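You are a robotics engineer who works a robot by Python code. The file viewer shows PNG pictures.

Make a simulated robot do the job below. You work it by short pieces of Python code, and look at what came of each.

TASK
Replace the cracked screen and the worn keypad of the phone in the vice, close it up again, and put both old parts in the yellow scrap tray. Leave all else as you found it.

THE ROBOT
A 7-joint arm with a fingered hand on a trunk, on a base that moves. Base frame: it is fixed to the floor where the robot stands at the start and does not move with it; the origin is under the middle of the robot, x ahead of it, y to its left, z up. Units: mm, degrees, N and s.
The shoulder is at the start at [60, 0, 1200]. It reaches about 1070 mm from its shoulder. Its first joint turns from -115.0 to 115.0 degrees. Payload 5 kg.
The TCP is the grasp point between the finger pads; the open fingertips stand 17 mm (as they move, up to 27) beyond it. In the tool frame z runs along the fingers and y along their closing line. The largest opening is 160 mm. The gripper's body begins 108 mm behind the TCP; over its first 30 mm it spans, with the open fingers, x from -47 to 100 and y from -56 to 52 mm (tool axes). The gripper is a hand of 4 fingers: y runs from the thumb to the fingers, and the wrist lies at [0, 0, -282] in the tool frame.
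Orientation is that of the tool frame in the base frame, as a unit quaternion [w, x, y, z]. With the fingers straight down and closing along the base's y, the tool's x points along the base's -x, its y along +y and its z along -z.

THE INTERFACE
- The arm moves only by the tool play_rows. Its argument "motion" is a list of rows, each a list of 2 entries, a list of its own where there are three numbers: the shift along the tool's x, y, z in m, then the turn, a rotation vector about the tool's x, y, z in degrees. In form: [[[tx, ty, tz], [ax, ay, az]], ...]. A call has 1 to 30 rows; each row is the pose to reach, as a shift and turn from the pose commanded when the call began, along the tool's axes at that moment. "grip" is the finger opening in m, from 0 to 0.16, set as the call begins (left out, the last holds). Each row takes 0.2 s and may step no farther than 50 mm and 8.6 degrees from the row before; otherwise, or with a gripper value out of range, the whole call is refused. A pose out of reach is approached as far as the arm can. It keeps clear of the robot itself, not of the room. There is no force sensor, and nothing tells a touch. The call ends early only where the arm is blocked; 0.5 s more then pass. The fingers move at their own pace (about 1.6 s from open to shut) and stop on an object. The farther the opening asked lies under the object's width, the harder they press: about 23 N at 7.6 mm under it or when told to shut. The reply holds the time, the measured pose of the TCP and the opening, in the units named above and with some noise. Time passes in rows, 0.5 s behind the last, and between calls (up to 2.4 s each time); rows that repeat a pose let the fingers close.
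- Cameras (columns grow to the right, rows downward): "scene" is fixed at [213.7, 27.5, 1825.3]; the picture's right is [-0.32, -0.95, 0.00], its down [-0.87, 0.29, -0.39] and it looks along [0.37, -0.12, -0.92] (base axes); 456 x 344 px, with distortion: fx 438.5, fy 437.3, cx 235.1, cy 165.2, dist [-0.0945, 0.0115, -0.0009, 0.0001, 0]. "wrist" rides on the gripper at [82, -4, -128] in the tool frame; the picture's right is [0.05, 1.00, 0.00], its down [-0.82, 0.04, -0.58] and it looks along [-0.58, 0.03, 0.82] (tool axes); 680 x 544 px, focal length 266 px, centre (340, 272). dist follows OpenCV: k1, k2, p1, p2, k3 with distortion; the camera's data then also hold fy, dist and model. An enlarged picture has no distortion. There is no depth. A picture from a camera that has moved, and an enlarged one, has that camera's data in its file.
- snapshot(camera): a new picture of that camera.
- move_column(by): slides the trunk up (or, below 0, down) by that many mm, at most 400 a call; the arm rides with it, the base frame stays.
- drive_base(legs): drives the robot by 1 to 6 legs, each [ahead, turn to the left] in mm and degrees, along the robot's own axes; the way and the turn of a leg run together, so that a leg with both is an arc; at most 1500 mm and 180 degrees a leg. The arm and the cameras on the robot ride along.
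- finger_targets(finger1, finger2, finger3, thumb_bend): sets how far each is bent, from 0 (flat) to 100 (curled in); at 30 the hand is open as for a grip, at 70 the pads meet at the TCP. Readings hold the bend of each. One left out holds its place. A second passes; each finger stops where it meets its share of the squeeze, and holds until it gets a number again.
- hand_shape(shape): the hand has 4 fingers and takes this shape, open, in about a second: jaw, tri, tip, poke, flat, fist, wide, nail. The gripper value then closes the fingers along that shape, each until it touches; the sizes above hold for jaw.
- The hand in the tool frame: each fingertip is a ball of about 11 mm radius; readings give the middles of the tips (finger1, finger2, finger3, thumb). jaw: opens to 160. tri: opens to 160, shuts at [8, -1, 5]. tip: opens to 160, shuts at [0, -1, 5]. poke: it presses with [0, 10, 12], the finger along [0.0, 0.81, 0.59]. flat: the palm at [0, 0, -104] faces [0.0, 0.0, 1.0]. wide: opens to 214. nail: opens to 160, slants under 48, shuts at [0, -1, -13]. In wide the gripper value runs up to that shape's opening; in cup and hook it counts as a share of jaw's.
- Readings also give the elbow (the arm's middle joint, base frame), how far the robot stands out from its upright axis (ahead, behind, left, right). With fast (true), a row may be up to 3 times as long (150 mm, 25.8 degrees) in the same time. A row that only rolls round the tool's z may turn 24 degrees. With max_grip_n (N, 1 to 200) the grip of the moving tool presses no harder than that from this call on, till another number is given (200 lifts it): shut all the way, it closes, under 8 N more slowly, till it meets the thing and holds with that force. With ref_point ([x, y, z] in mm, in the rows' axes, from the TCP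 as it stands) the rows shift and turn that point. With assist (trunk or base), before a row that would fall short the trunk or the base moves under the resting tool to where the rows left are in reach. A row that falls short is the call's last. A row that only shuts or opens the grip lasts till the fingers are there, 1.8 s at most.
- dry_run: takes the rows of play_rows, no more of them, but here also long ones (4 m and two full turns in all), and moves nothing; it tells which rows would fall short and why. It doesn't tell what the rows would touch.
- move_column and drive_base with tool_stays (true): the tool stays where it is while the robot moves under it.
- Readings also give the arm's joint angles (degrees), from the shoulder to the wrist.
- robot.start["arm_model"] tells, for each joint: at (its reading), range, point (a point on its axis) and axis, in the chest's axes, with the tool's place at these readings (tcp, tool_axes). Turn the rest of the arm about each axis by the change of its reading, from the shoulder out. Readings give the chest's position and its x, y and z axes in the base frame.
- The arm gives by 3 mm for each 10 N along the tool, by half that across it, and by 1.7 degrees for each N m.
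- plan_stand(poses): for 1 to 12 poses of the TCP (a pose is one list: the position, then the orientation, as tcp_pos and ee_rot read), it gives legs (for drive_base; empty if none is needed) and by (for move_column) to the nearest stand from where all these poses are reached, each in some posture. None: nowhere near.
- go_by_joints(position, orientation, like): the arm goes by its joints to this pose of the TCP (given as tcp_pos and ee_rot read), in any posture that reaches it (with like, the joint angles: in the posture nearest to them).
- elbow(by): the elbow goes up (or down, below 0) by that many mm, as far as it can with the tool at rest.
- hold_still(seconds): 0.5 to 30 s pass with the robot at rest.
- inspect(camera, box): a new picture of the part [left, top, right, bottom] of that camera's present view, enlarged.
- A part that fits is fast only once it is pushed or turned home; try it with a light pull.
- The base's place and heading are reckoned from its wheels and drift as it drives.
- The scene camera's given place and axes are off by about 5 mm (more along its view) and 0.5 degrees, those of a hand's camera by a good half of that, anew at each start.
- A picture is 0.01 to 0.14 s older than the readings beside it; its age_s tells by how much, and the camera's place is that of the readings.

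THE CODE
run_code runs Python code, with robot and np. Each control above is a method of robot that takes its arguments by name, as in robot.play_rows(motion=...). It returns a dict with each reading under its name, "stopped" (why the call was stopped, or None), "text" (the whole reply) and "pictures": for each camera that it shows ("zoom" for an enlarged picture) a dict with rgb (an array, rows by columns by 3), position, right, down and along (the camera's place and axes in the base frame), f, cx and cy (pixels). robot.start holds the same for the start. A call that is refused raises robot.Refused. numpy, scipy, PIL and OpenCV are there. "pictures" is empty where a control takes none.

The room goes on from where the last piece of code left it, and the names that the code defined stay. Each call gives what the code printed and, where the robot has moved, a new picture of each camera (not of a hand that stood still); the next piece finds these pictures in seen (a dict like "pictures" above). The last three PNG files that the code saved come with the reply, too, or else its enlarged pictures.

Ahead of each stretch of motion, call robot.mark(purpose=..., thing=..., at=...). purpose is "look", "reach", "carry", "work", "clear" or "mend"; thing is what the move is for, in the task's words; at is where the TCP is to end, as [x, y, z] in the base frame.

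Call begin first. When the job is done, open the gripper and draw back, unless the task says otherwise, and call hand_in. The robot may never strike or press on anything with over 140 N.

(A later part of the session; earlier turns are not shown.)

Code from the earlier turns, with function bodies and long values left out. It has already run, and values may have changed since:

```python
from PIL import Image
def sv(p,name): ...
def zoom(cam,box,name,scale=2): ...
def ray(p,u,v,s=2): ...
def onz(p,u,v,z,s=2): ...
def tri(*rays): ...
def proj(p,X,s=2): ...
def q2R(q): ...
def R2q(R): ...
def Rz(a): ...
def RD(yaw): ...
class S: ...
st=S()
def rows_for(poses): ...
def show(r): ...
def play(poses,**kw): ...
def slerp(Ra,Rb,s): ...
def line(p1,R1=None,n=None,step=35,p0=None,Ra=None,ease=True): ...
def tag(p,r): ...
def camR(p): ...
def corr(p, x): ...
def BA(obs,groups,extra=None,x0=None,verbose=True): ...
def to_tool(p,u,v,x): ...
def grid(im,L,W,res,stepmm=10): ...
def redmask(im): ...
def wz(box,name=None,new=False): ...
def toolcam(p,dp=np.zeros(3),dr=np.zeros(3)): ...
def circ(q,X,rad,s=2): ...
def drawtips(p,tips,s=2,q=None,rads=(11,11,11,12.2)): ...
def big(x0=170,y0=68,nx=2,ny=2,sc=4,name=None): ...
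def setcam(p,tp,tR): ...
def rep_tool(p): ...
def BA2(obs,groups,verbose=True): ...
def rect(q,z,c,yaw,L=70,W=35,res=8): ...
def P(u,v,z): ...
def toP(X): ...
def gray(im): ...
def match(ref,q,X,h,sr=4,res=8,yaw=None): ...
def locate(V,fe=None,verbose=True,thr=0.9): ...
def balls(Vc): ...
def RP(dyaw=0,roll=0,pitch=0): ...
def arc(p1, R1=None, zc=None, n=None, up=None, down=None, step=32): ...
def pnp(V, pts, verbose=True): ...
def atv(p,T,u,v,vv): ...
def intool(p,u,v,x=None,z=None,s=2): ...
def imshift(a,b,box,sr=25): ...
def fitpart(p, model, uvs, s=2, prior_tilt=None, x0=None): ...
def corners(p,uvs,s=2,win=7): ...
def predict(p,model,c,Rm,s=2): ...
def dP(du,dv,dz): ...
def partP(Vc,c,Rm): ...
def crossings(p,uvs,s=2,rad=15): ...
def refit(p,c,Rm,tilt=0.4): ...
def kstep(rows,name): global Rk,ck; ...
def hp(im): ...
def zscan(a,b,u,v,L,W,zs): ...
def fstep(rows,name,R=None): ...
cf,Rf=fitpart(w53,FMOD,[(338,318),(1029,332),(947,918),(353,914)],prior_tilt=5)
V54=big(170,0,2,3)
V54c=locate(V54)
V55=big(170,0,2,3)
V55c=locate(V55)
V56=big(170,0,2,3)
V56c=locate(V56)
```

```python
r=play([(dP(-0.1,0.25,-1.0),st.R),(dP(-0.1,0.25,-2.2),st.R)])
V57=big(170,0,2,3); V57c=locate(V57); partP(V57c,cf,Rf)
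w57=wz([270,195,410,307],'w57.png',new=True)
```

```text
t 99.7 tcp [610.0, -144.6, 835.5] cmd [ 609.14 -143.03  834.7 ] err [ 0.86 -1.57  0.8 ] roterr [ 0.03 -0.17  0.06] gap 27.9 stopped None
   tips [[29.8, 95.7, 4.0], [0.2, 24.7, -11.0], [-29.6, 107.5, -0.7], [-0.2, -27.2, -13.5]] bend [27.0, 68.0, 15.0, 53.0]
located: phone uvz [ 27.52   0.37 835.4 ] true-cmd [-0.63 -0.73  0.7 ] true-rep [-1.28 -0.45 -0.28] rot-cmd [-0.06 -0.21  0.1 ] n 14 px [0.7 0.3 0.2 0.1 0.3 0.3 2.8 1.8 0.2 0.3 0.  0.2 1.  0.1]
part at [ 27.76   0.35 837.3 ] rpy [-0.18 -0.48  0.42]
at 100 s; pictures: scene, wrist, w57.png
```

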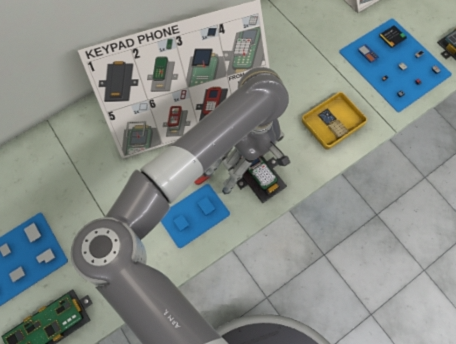

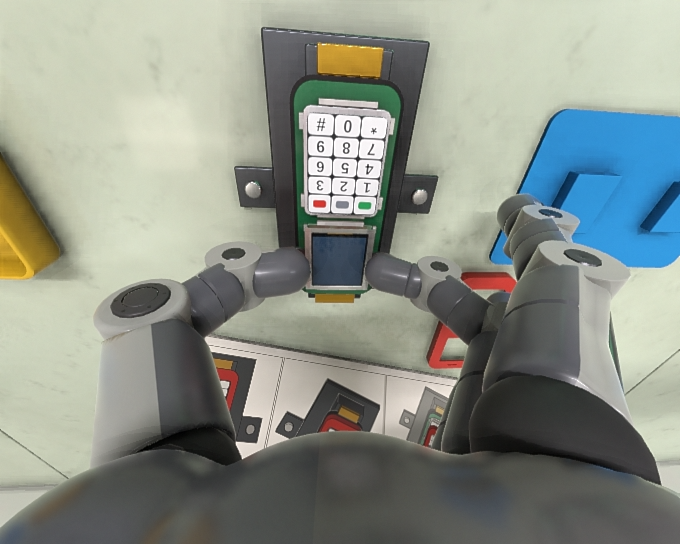

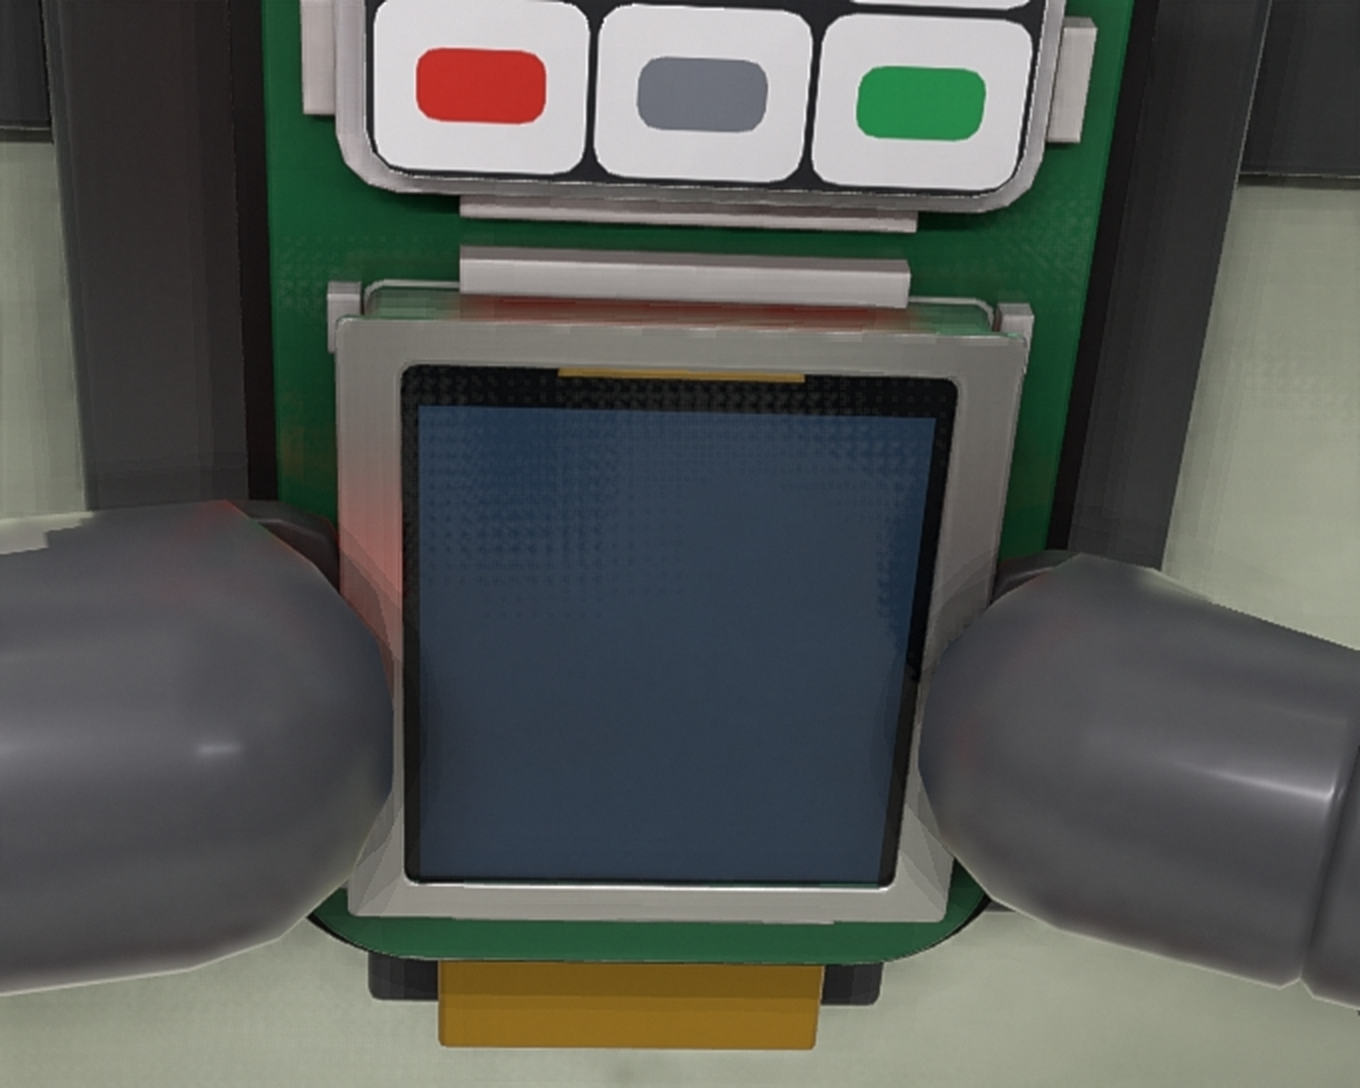

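```python
print(st.p, toP(st.p))
```

```text
[ 609.14 -143.03  834.7 ] [ 28.15   1.1  834.7 ]
at 100 s; pictures: none, as the robot has not moved
```

```python
wa=wz([270,195,410,307],'w60.png',new=True)
robot.mark(purpose='work',thing='metal screen frame',at=[float(x) for x in dP(0,0,3.8)])
r=play([(dP(0,0,2.0),st.R),(dP(0,0,3.8),st.R),(dP(0,0,3.8),st.R)])
wb=wz([270,195,410,307],'w61.png',new=True)
Vx=big(170,0,2,3,name='w61b.png'); Vxc=locate(Vx); balls(Vxc)
```

```text
t 100.3 tcp [610.1, -144.8, 835.8] cmd [ 609.14 -143.03  838.5 ] err [ 0.96 -1.77 -2.7 ] roterr [ 0.13 -0.04  0.06] gap 27.5 stopped None
   tips [[29.8, 95.7, 4.0], [0.2, 24.7, -11.0], [-29.6, 107.5, -0.7], [-0.2, -27.2, -13.5]] bend [27.0, 68.0, 15.0, 53.0]
located: phone uvz [ 27.53   0.38 835.56] true-cmd [-0.62 -0.72 -2.94] true-rep [-0.86  1.64 -0.35] rot-cmd [-0.   -0.09  0.1 ] n 14 px [0.7 0.3 0.3 0.1 0.3 0.3 2.8 1.8 0.2 0.3 0.  0.2 1.  0.1]
balls f [ 27.29  24.46 847.86] t [ 27.87 -27.5  847.59] inner 13.46 -15.3 mid -0.92
at 100 s; pictures: scene, wrist, w60.png, w61.png, w61b.png
```

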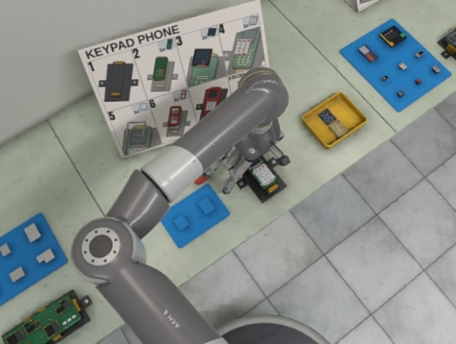

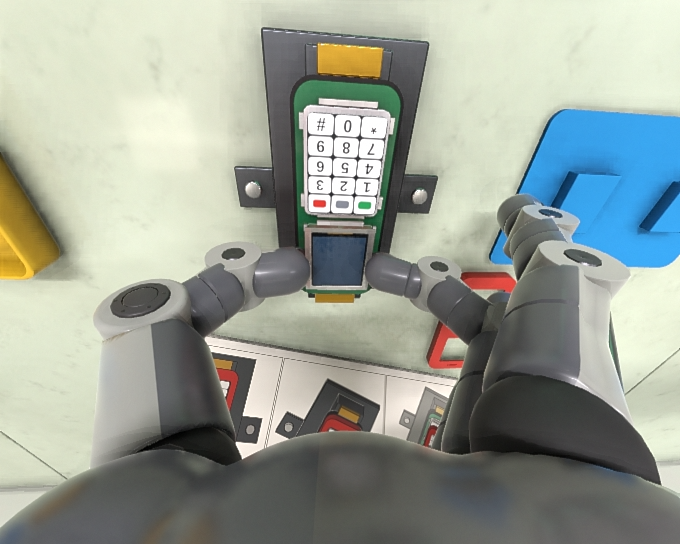

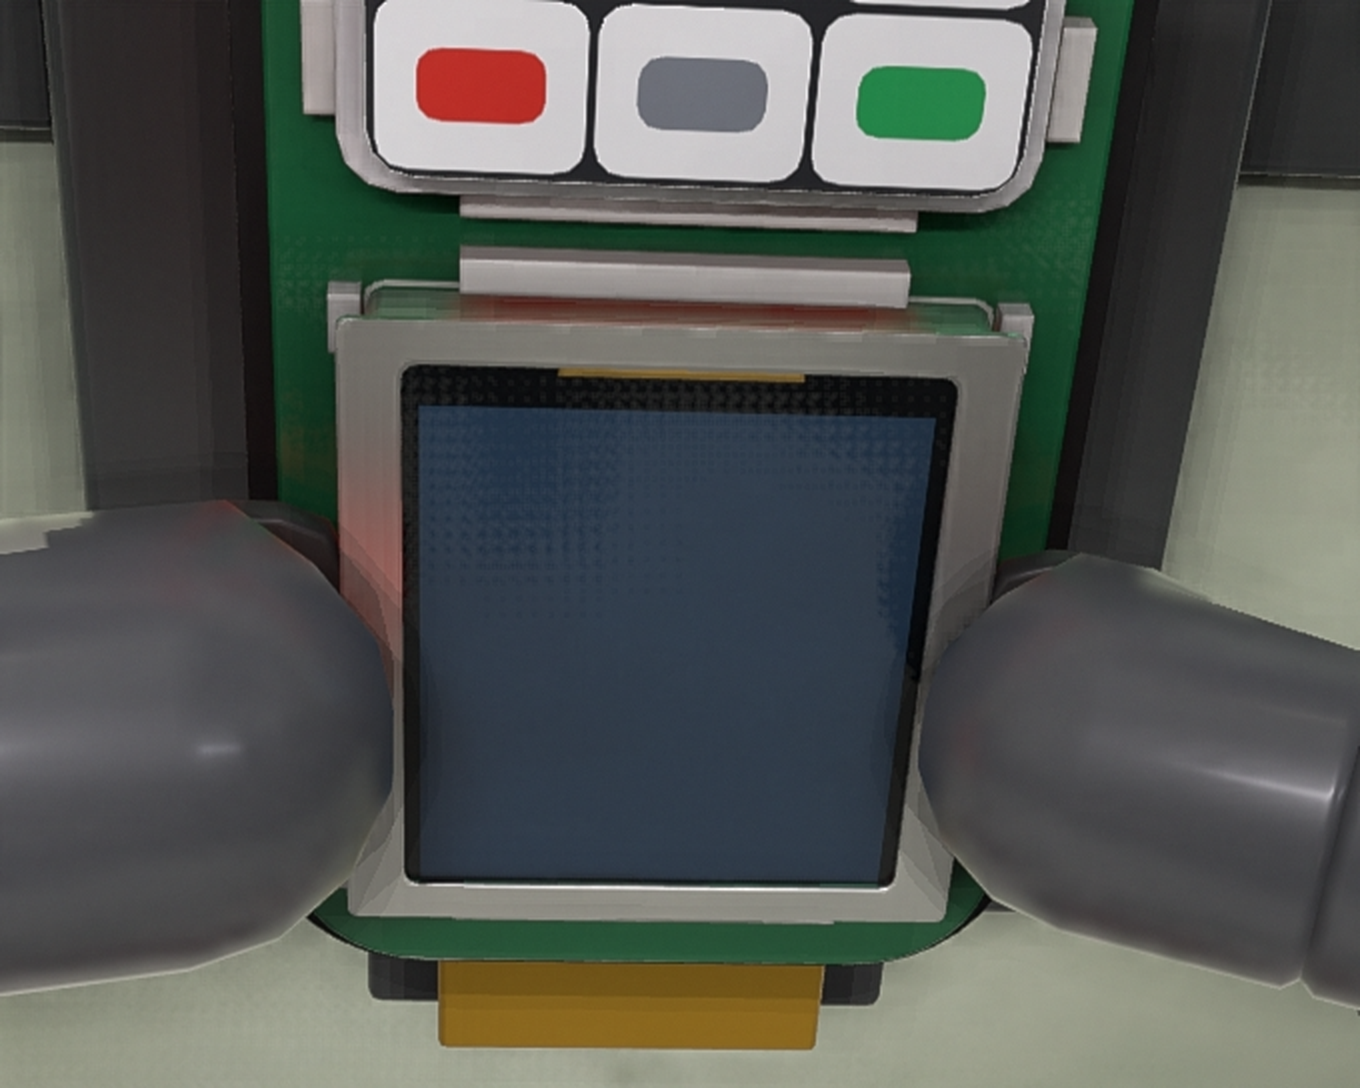

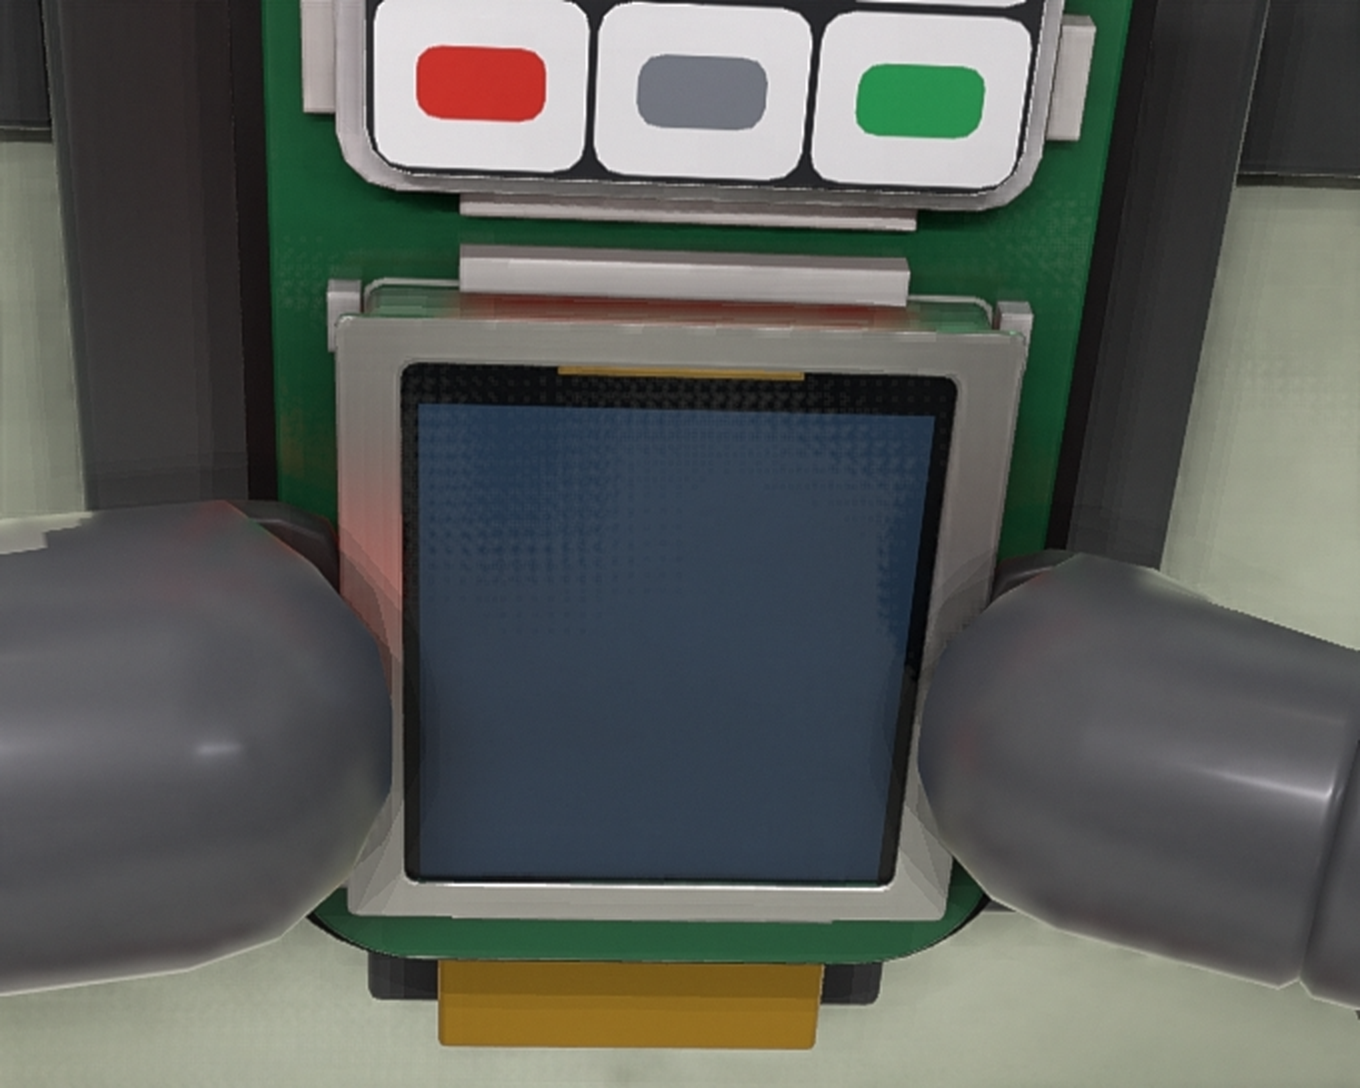

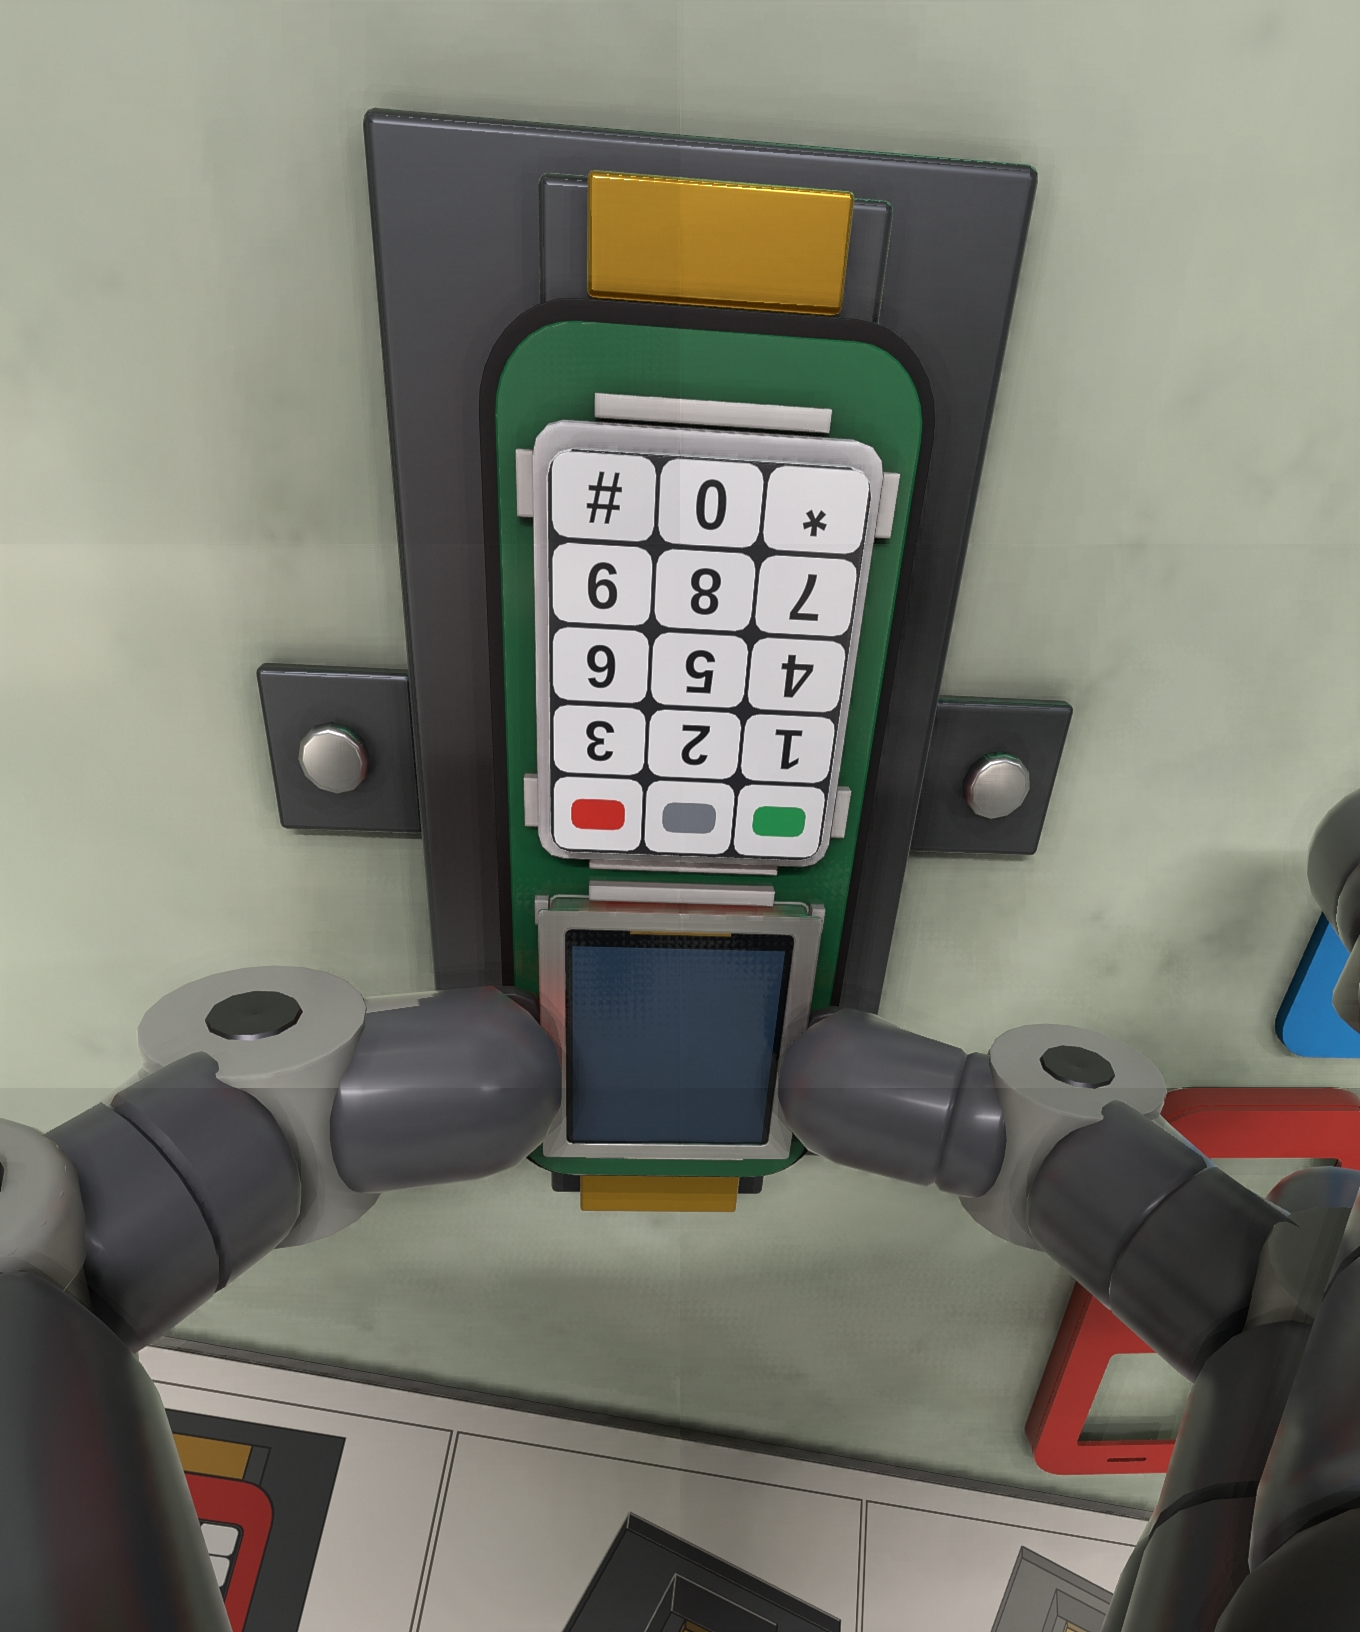

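View /tmp/w14.png

```text
The path /tmp/w14.png does not exist. Please provide a valid path.
```

```python
import os,glob
print(os.getcwd(), sorted(glob.glob('*.png'),key=os.path.getmtime))
for n in ['w14','w15']:
    Image.open(n+'.png').save('c_'+n+'.png')
```

```text
/workdir/runs/start0 ['board1.png', 'board2.png', 'board3.png', 'phone.png', 'mat.png', 'b.png', 'b5.png', 'b3.png', 'b4.png', 'tray.png', 'trayw.png', 'matw.png', 'omat.png', 'left.png', 'full.png', 'w1a.png', 'w1b.png', 'w1m.png', 'w1f.png', 'w1g.png', 's1.png', 'tips.png', 't1.png', 't2.png', 't3.png', 'w2a.png', 'w2b.png', 'tips0.png', 'tips2.png', 'V2.png', 'V3.png', 'V4.png', 'V5.png', 'V6.png', 'V7.png', 'V8.png', 's8.png', 'phone2.png', 'w8p.png', 'w8m.png', 'w8q.png', 'V10.png', 'V11.png', 'rect.png', 'w11.png', 'w11t.png', 'ss.png', 'w12.png', 'w13.png', 'w14.png', 'w15.png', 'w16.png', 'w17.png', 'V18.png', 'w18.png', 'w18s.png', 'w19.png', 'w20.png', 'w21.png', 'w22.png', 'w23.png', 'wt.png', 'wt2.png', 'V24.png', 'w24.png', 'w25.png', 'w26.png', 'w27.png', 'wt3.png', 'wt4.png', 'V28.png', 'w29.png', 'se.png', 'w30.png', 'w31.png', 'w32.png', 'w33.png', 'w34.png', 'w35.png', 'w36.png', 'w37.png', 'w38.png', 'w39.png', 'w40.png', 'w41.png', 'w42.png', 'w43.png', 'w44.png', 'w45.png', 'w46.png', 'w46f.png', 'fside.png', 'p5.png', 'fs2.png', 'w47.png', 'w47s.png', 'w48.png', 'w49.png', 'w50.png', 'w51.png', 'w52.png', 'w53.png', 'w53b.png', 'w54.png', 'w55.png', 'w56.png', 'w57.png', 'w60.png', 'w61.png', 'w61b.png']
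at 100 s; pictures: c_w14.png, c_w15.png
```

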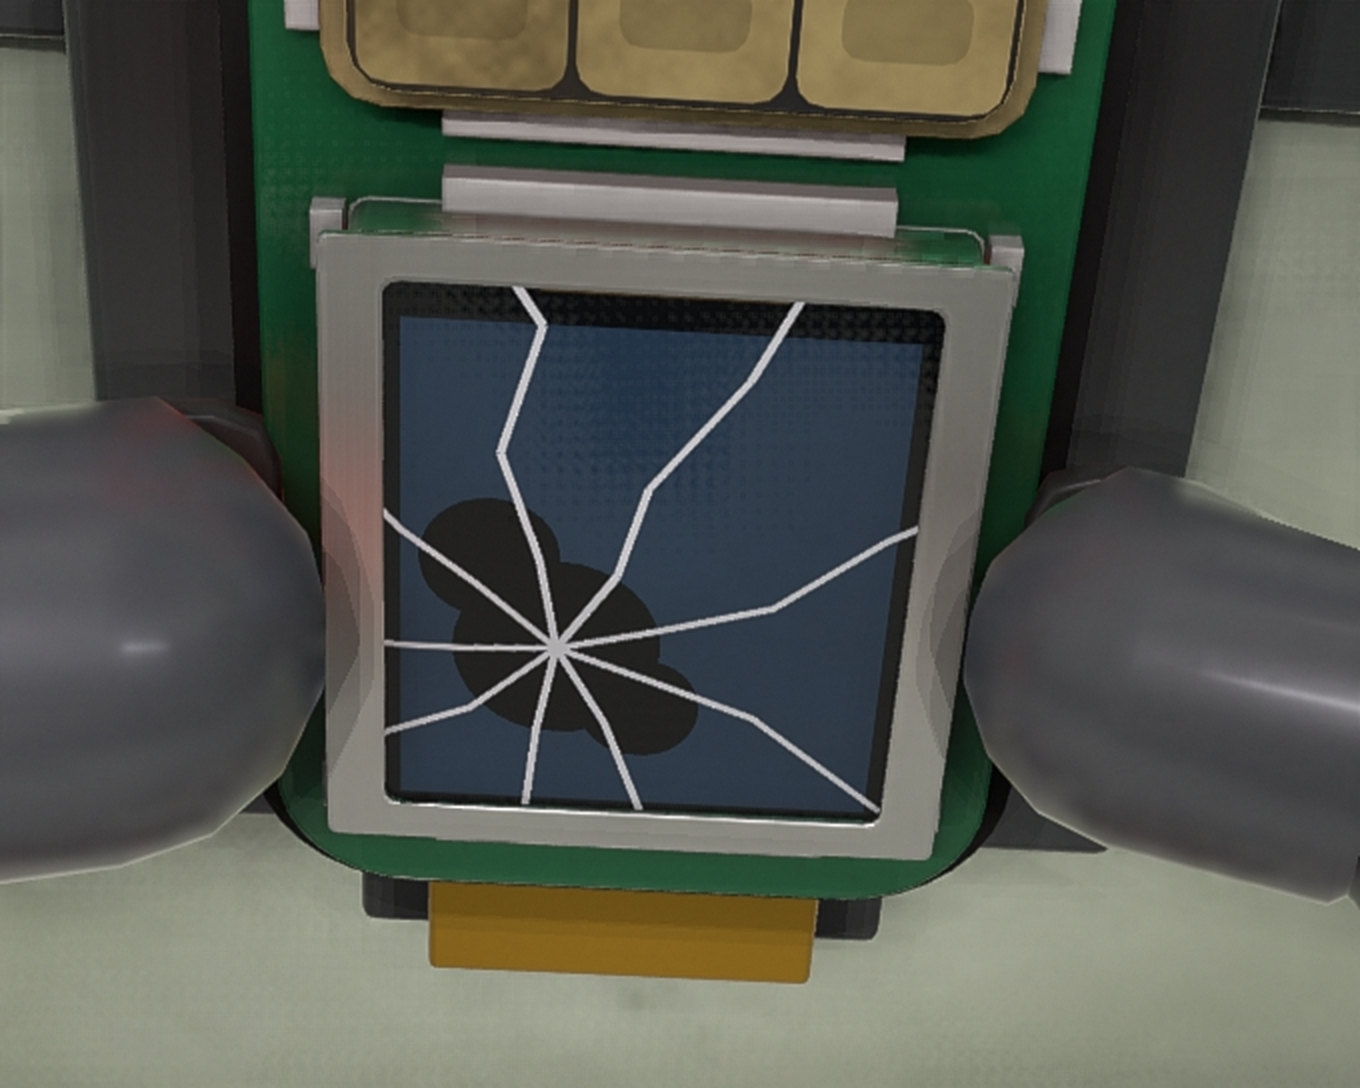

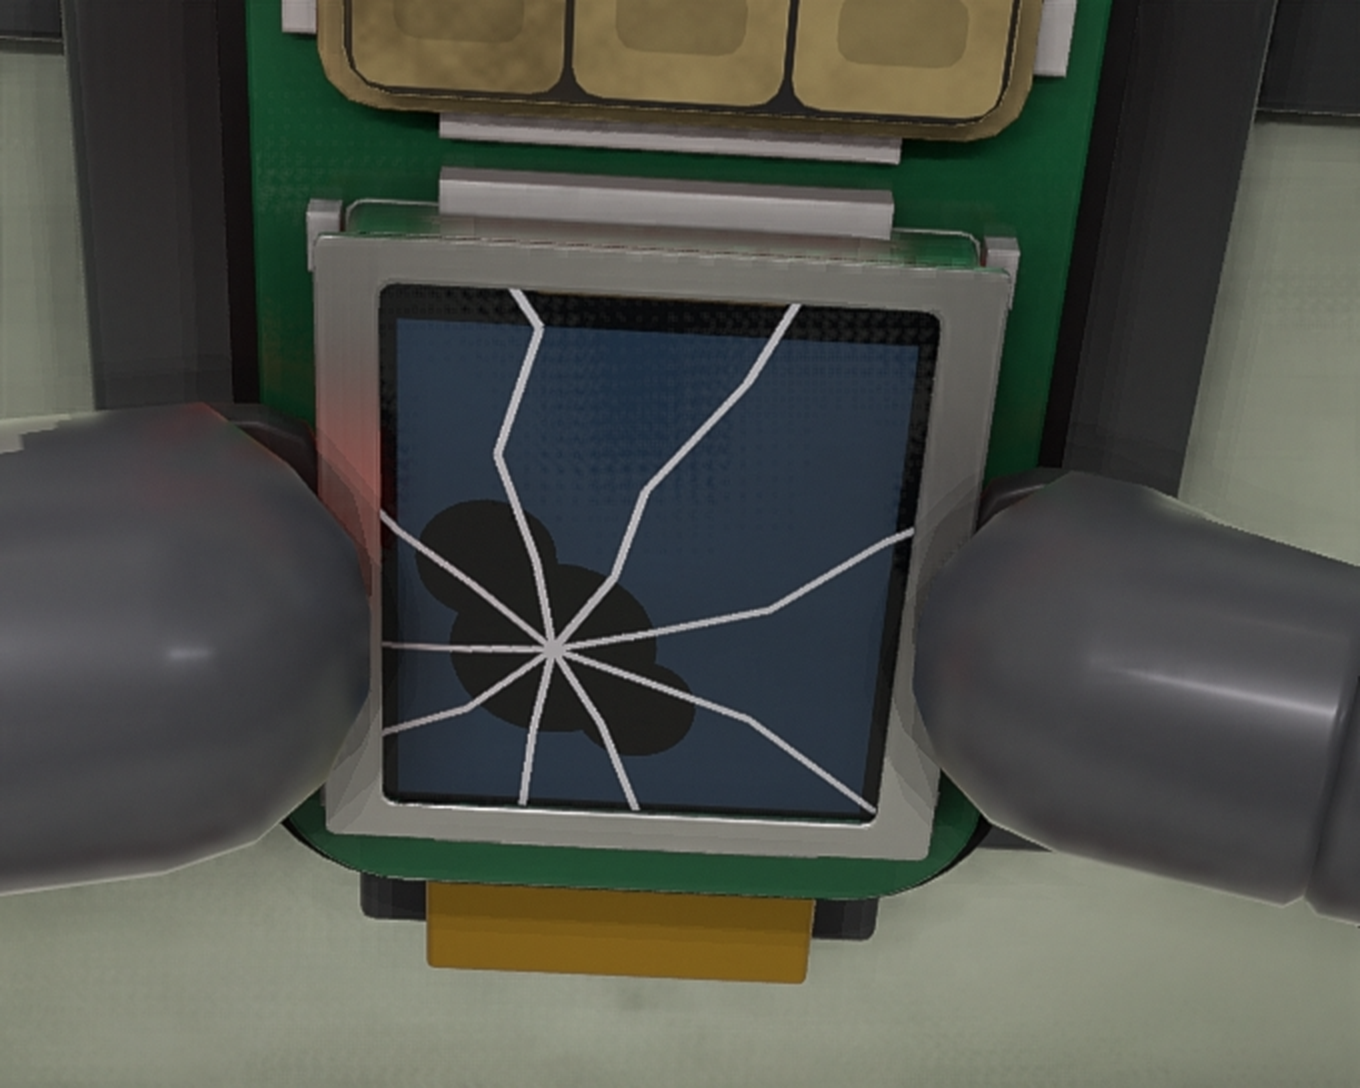

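```python
robot.mark(purpose='work',thing='metal screen frame',at=[float(x) for x in dP(0,0,1.0)])
r=play([(dP(0,0,1.0),st.R),(dP(0,0,1.0),st.R)])
wc=wz([270,195,410,307],'w62.png',new=True)
Vx=big(170,0,2,3); Vxc=locate(Vx); balls(Vxc)
```

```text
t 100.8 tcp [610.1, -144.7, 836.0] cmd [ 609.14 -143.03  839.5 ] err [ 0.96 -1.67 -3.5 ] roterr [0.11 0.07 0.07] gap 27.1 stopped None
   tips [[29.8, 95.7, 4.0], [0.2, 24.7, -11.0], [-29.6, 107.5, -0.7], [-0.2, -27.2, -13.5]] bend [27.0, 68.0, 15.0, 53.0]
located: phone uvz [ 27.55   0.45 835.78] true-cmd [-0.6  -0.65 -3.72] true-rep [-0.92  1.69 -0.34] rot-cmd [ 0.   -0.06  0.08] n 14 px [0.6 0.2 0.2 0.  0.3 0.4 2.3 1.8 0.1 0.3 0.  0.2 1.1 0.1]
balls f [ 27.33  24.52 848.08] t [ 27.89 -27.44 847.81] inner 13.52 -15.24 mid -0.86
at 101 s; pictures: scene, wrist, w62.png
```

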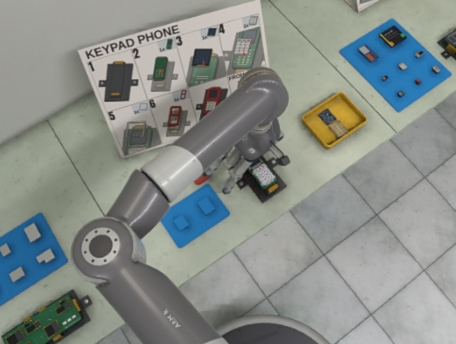

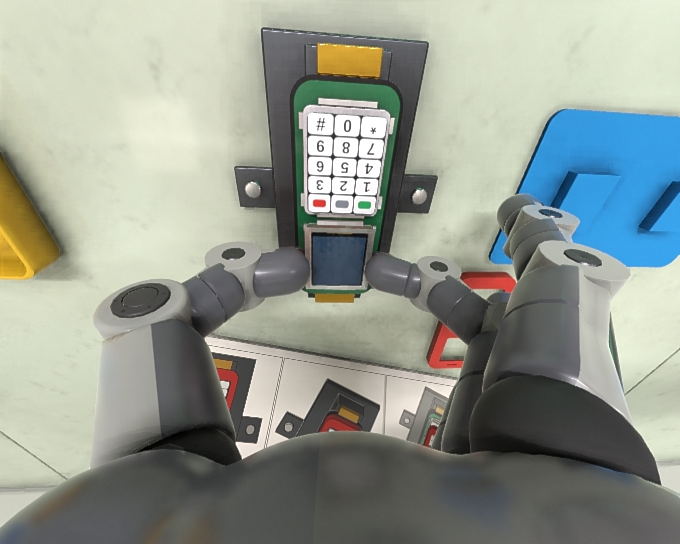

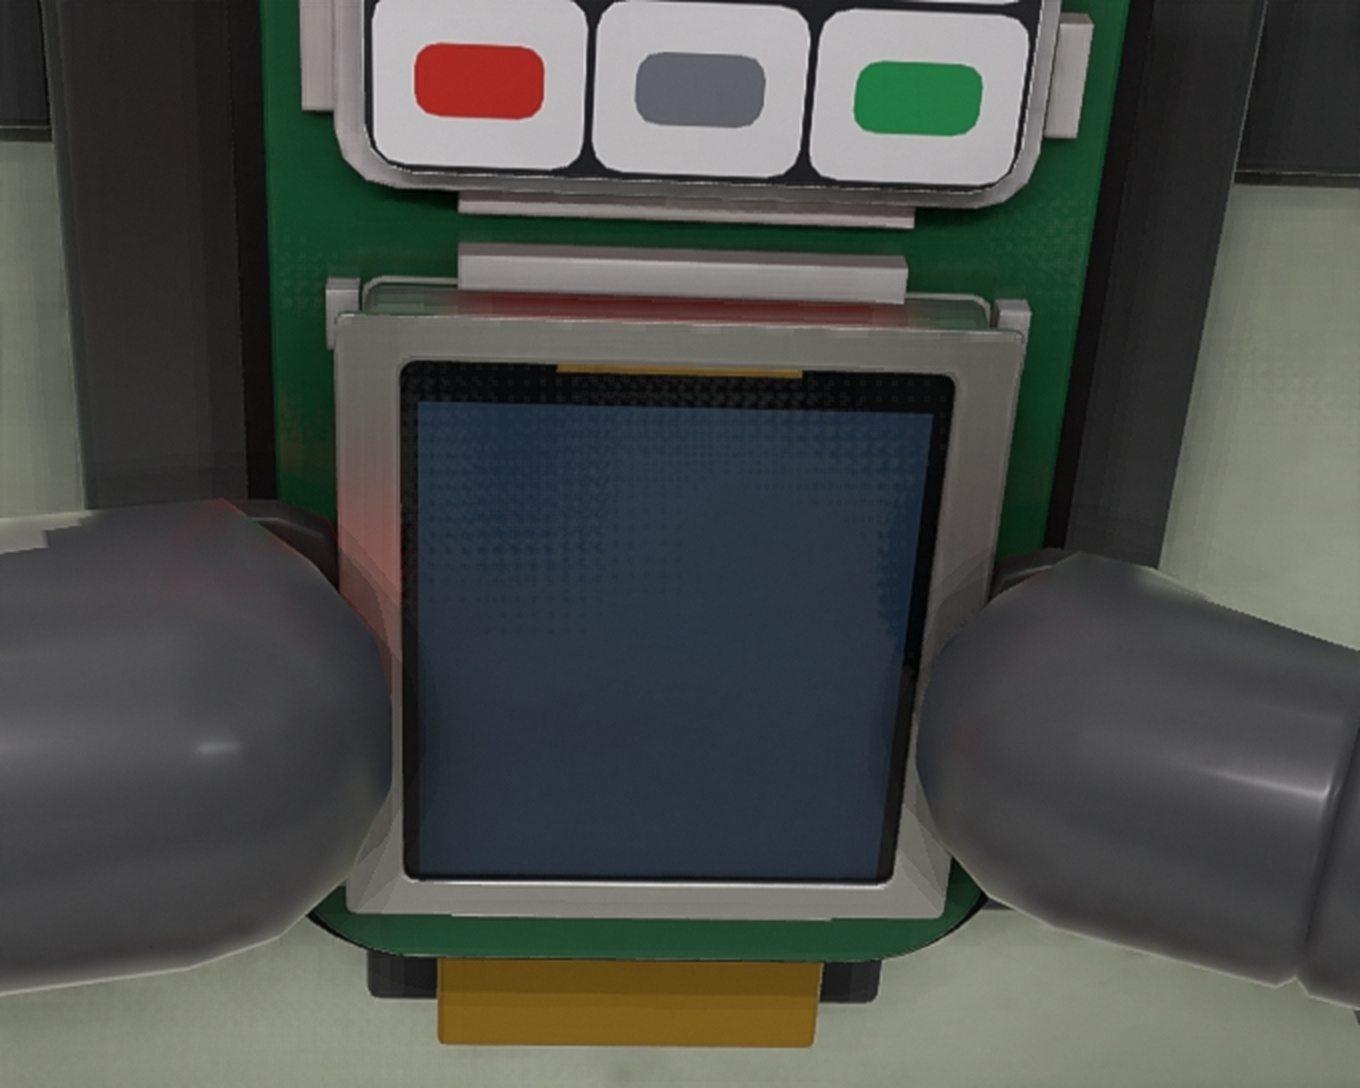

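```python
p0=st.p.copy(); R_0=st.R.copy()
pre=[(dP(0,0,-1.5),st.R),(dP(0,0,-1.2),st.R),(dP(0,0,1.5),st.R)]
st.p=pre[-1][0].copy()
tgt=P(112,123,872)
body=arc(tgt,RP(0.5,0,0),up=75,down=25)
st.p=p0
poses=pre+body
print(len(poses)); 
d=robot.dry_run(motion=rows_for(poses+line(P(115,123,818),RP(0.5,0,0),p0=tgt,Ra=RP(0.5,0,0),n=3))); print(d['text'])
print(np.round([toP(p) for p,_ in poses],1))
```

```text
12
every row is in reach
fingertips at the last pose, as now bent (base frame): [[601.0, 79.0, 812.0], [651.0, 21.0, 827.0], [655.0, 109.0, 817.0], [666.0, -28.0, 830.0]]
[[ 28.1   1.1 838. ]
 [ 28.1   1.1 838.3]
 [ 28.1   1.1 841. ]
 [ 28.4   1.4 847.3]
 [ 31.2   5.5 863.2]
 [ 40.7  19.3 880.4]
 [ 55.8  41.3 890.8]
 [ 72.9  66.1 894.1]
 [ 89.2  89.8 892.1]
 [102.5 109.2 886.1]
 [110.6 121.  877.6]
 [112.  123.  872. ]]
at 101 s; pictures: scene, wrist
```

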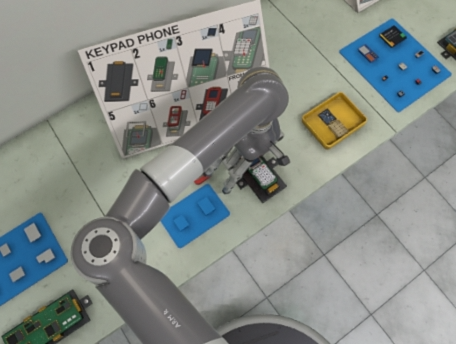

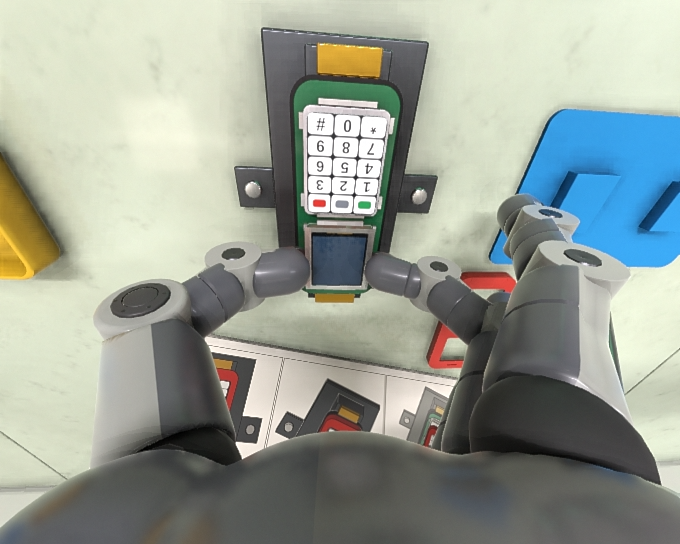

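```python
robot.mark(purpose='clear',thing='metal screen frame',at=[float(x) for x in dP(0,0,16)])
r=play([(dP(0,0,-1.5),st.R),(dP(0,0,-1.0),st.R),(dP(0,0,4),st.R),(dP(0,0,16),st.R)],grip=0.040)
wd=wz([270,195,410,307],'w63.png',new=True)
```

```text
t 102.1 tcp [609.3, -144.6, 851.0] cmd [ 609.14 -143.03  855.5 ] err [ 0.16 -1.57 -4.5 ] roterr [ 0.05 -0.29  0.17] gap 39.8 stopped None
   tips [[30.0, 120.9, -11.9], [-0.2, 31.1, -12.1], [-29.9, 119.3, -10.6], [0.1, -33.3, -13.3]] bend [5.0, 64.0, 5.0, 50.0]
at 102 s; pictures: scene, wrist, w63.png
```

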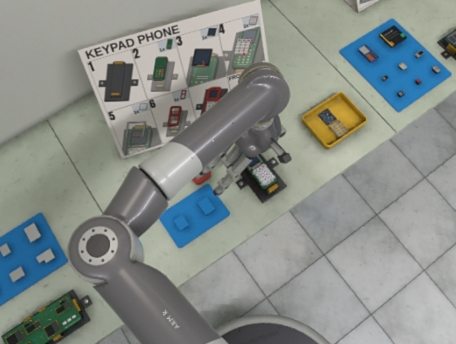

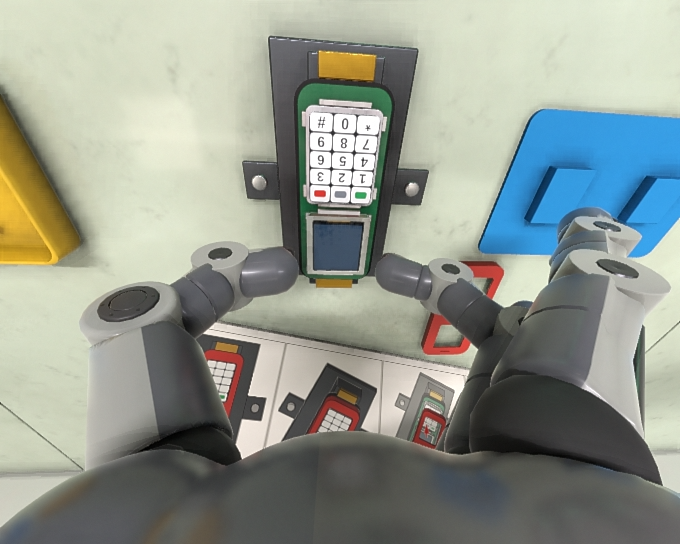

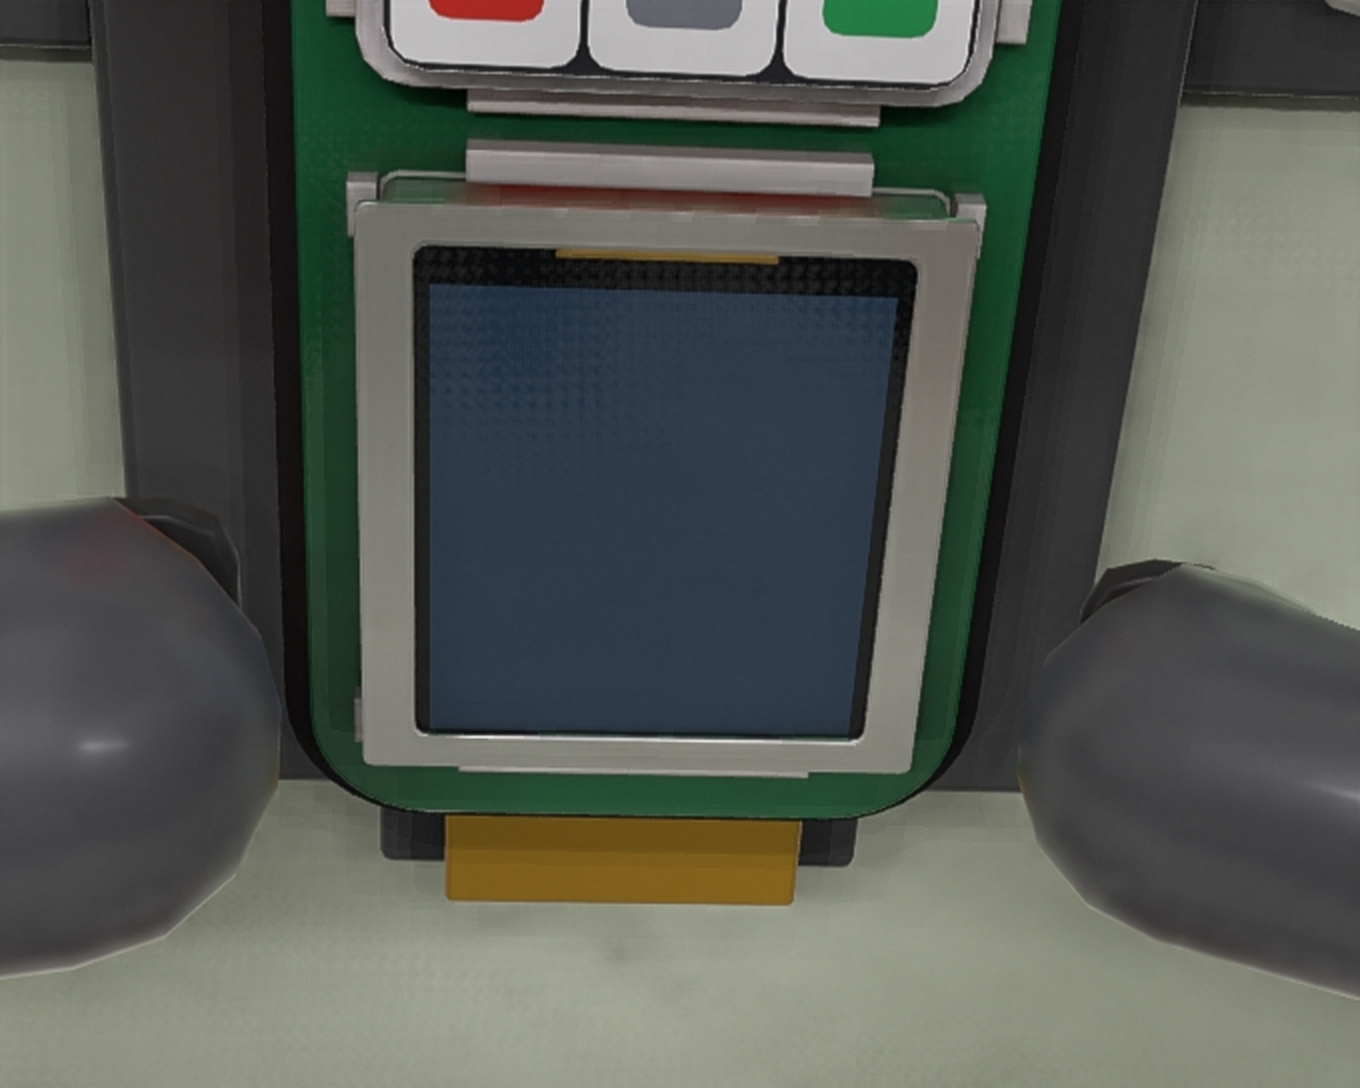

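```python
tgt=P(113,123,868)
robot.mark(purpose='reach',thing='red cover',at=[float(x) for x in P(115,123,818)])
r=play(arc(tgt,RP(0.5,0,0),up=40,down=15),grip=0.070)
r=robot.hand_shape(shape='jaw'); show(r)
VC1=big(170,0,2,3,name='w64.png')
```

```text
t 104.2 tcp [655.9, -2.3, 865.9] cmd [655.26  -1.85 868.  ] err [ 0.64 -0.45 -2.1 ] roterr [ 0.15 -0.21 -0.23] gap 70.2 stopped None
   tips [[29.9, 124.1, -15.2], [0.2, 45.8, 4.8], [-30.1, 122.5, -12.9], [0.6, -48.3, 3.0]] bend [2.0, 53.0, 2.0, 51.0]
t 105.1 tcp [656.1, -2.2, 865.5] cmd [655.26  -1.85 868.  ] err [ 0.84 -0.35 -2.5 ] roterr [ 0.15 -0.21 -0.11] gap 159.0 stopped None
   tips [[29.2, 92.1, 5.6], [0.3, 87.2, 6.5], [-29.3, 88.8, 9.5], [0.8, -88.8, 5.7]] bend [29.0, 32.0, 30.0, 31.0]
at 105 s; pictures: scene, wrist, w64.png
```

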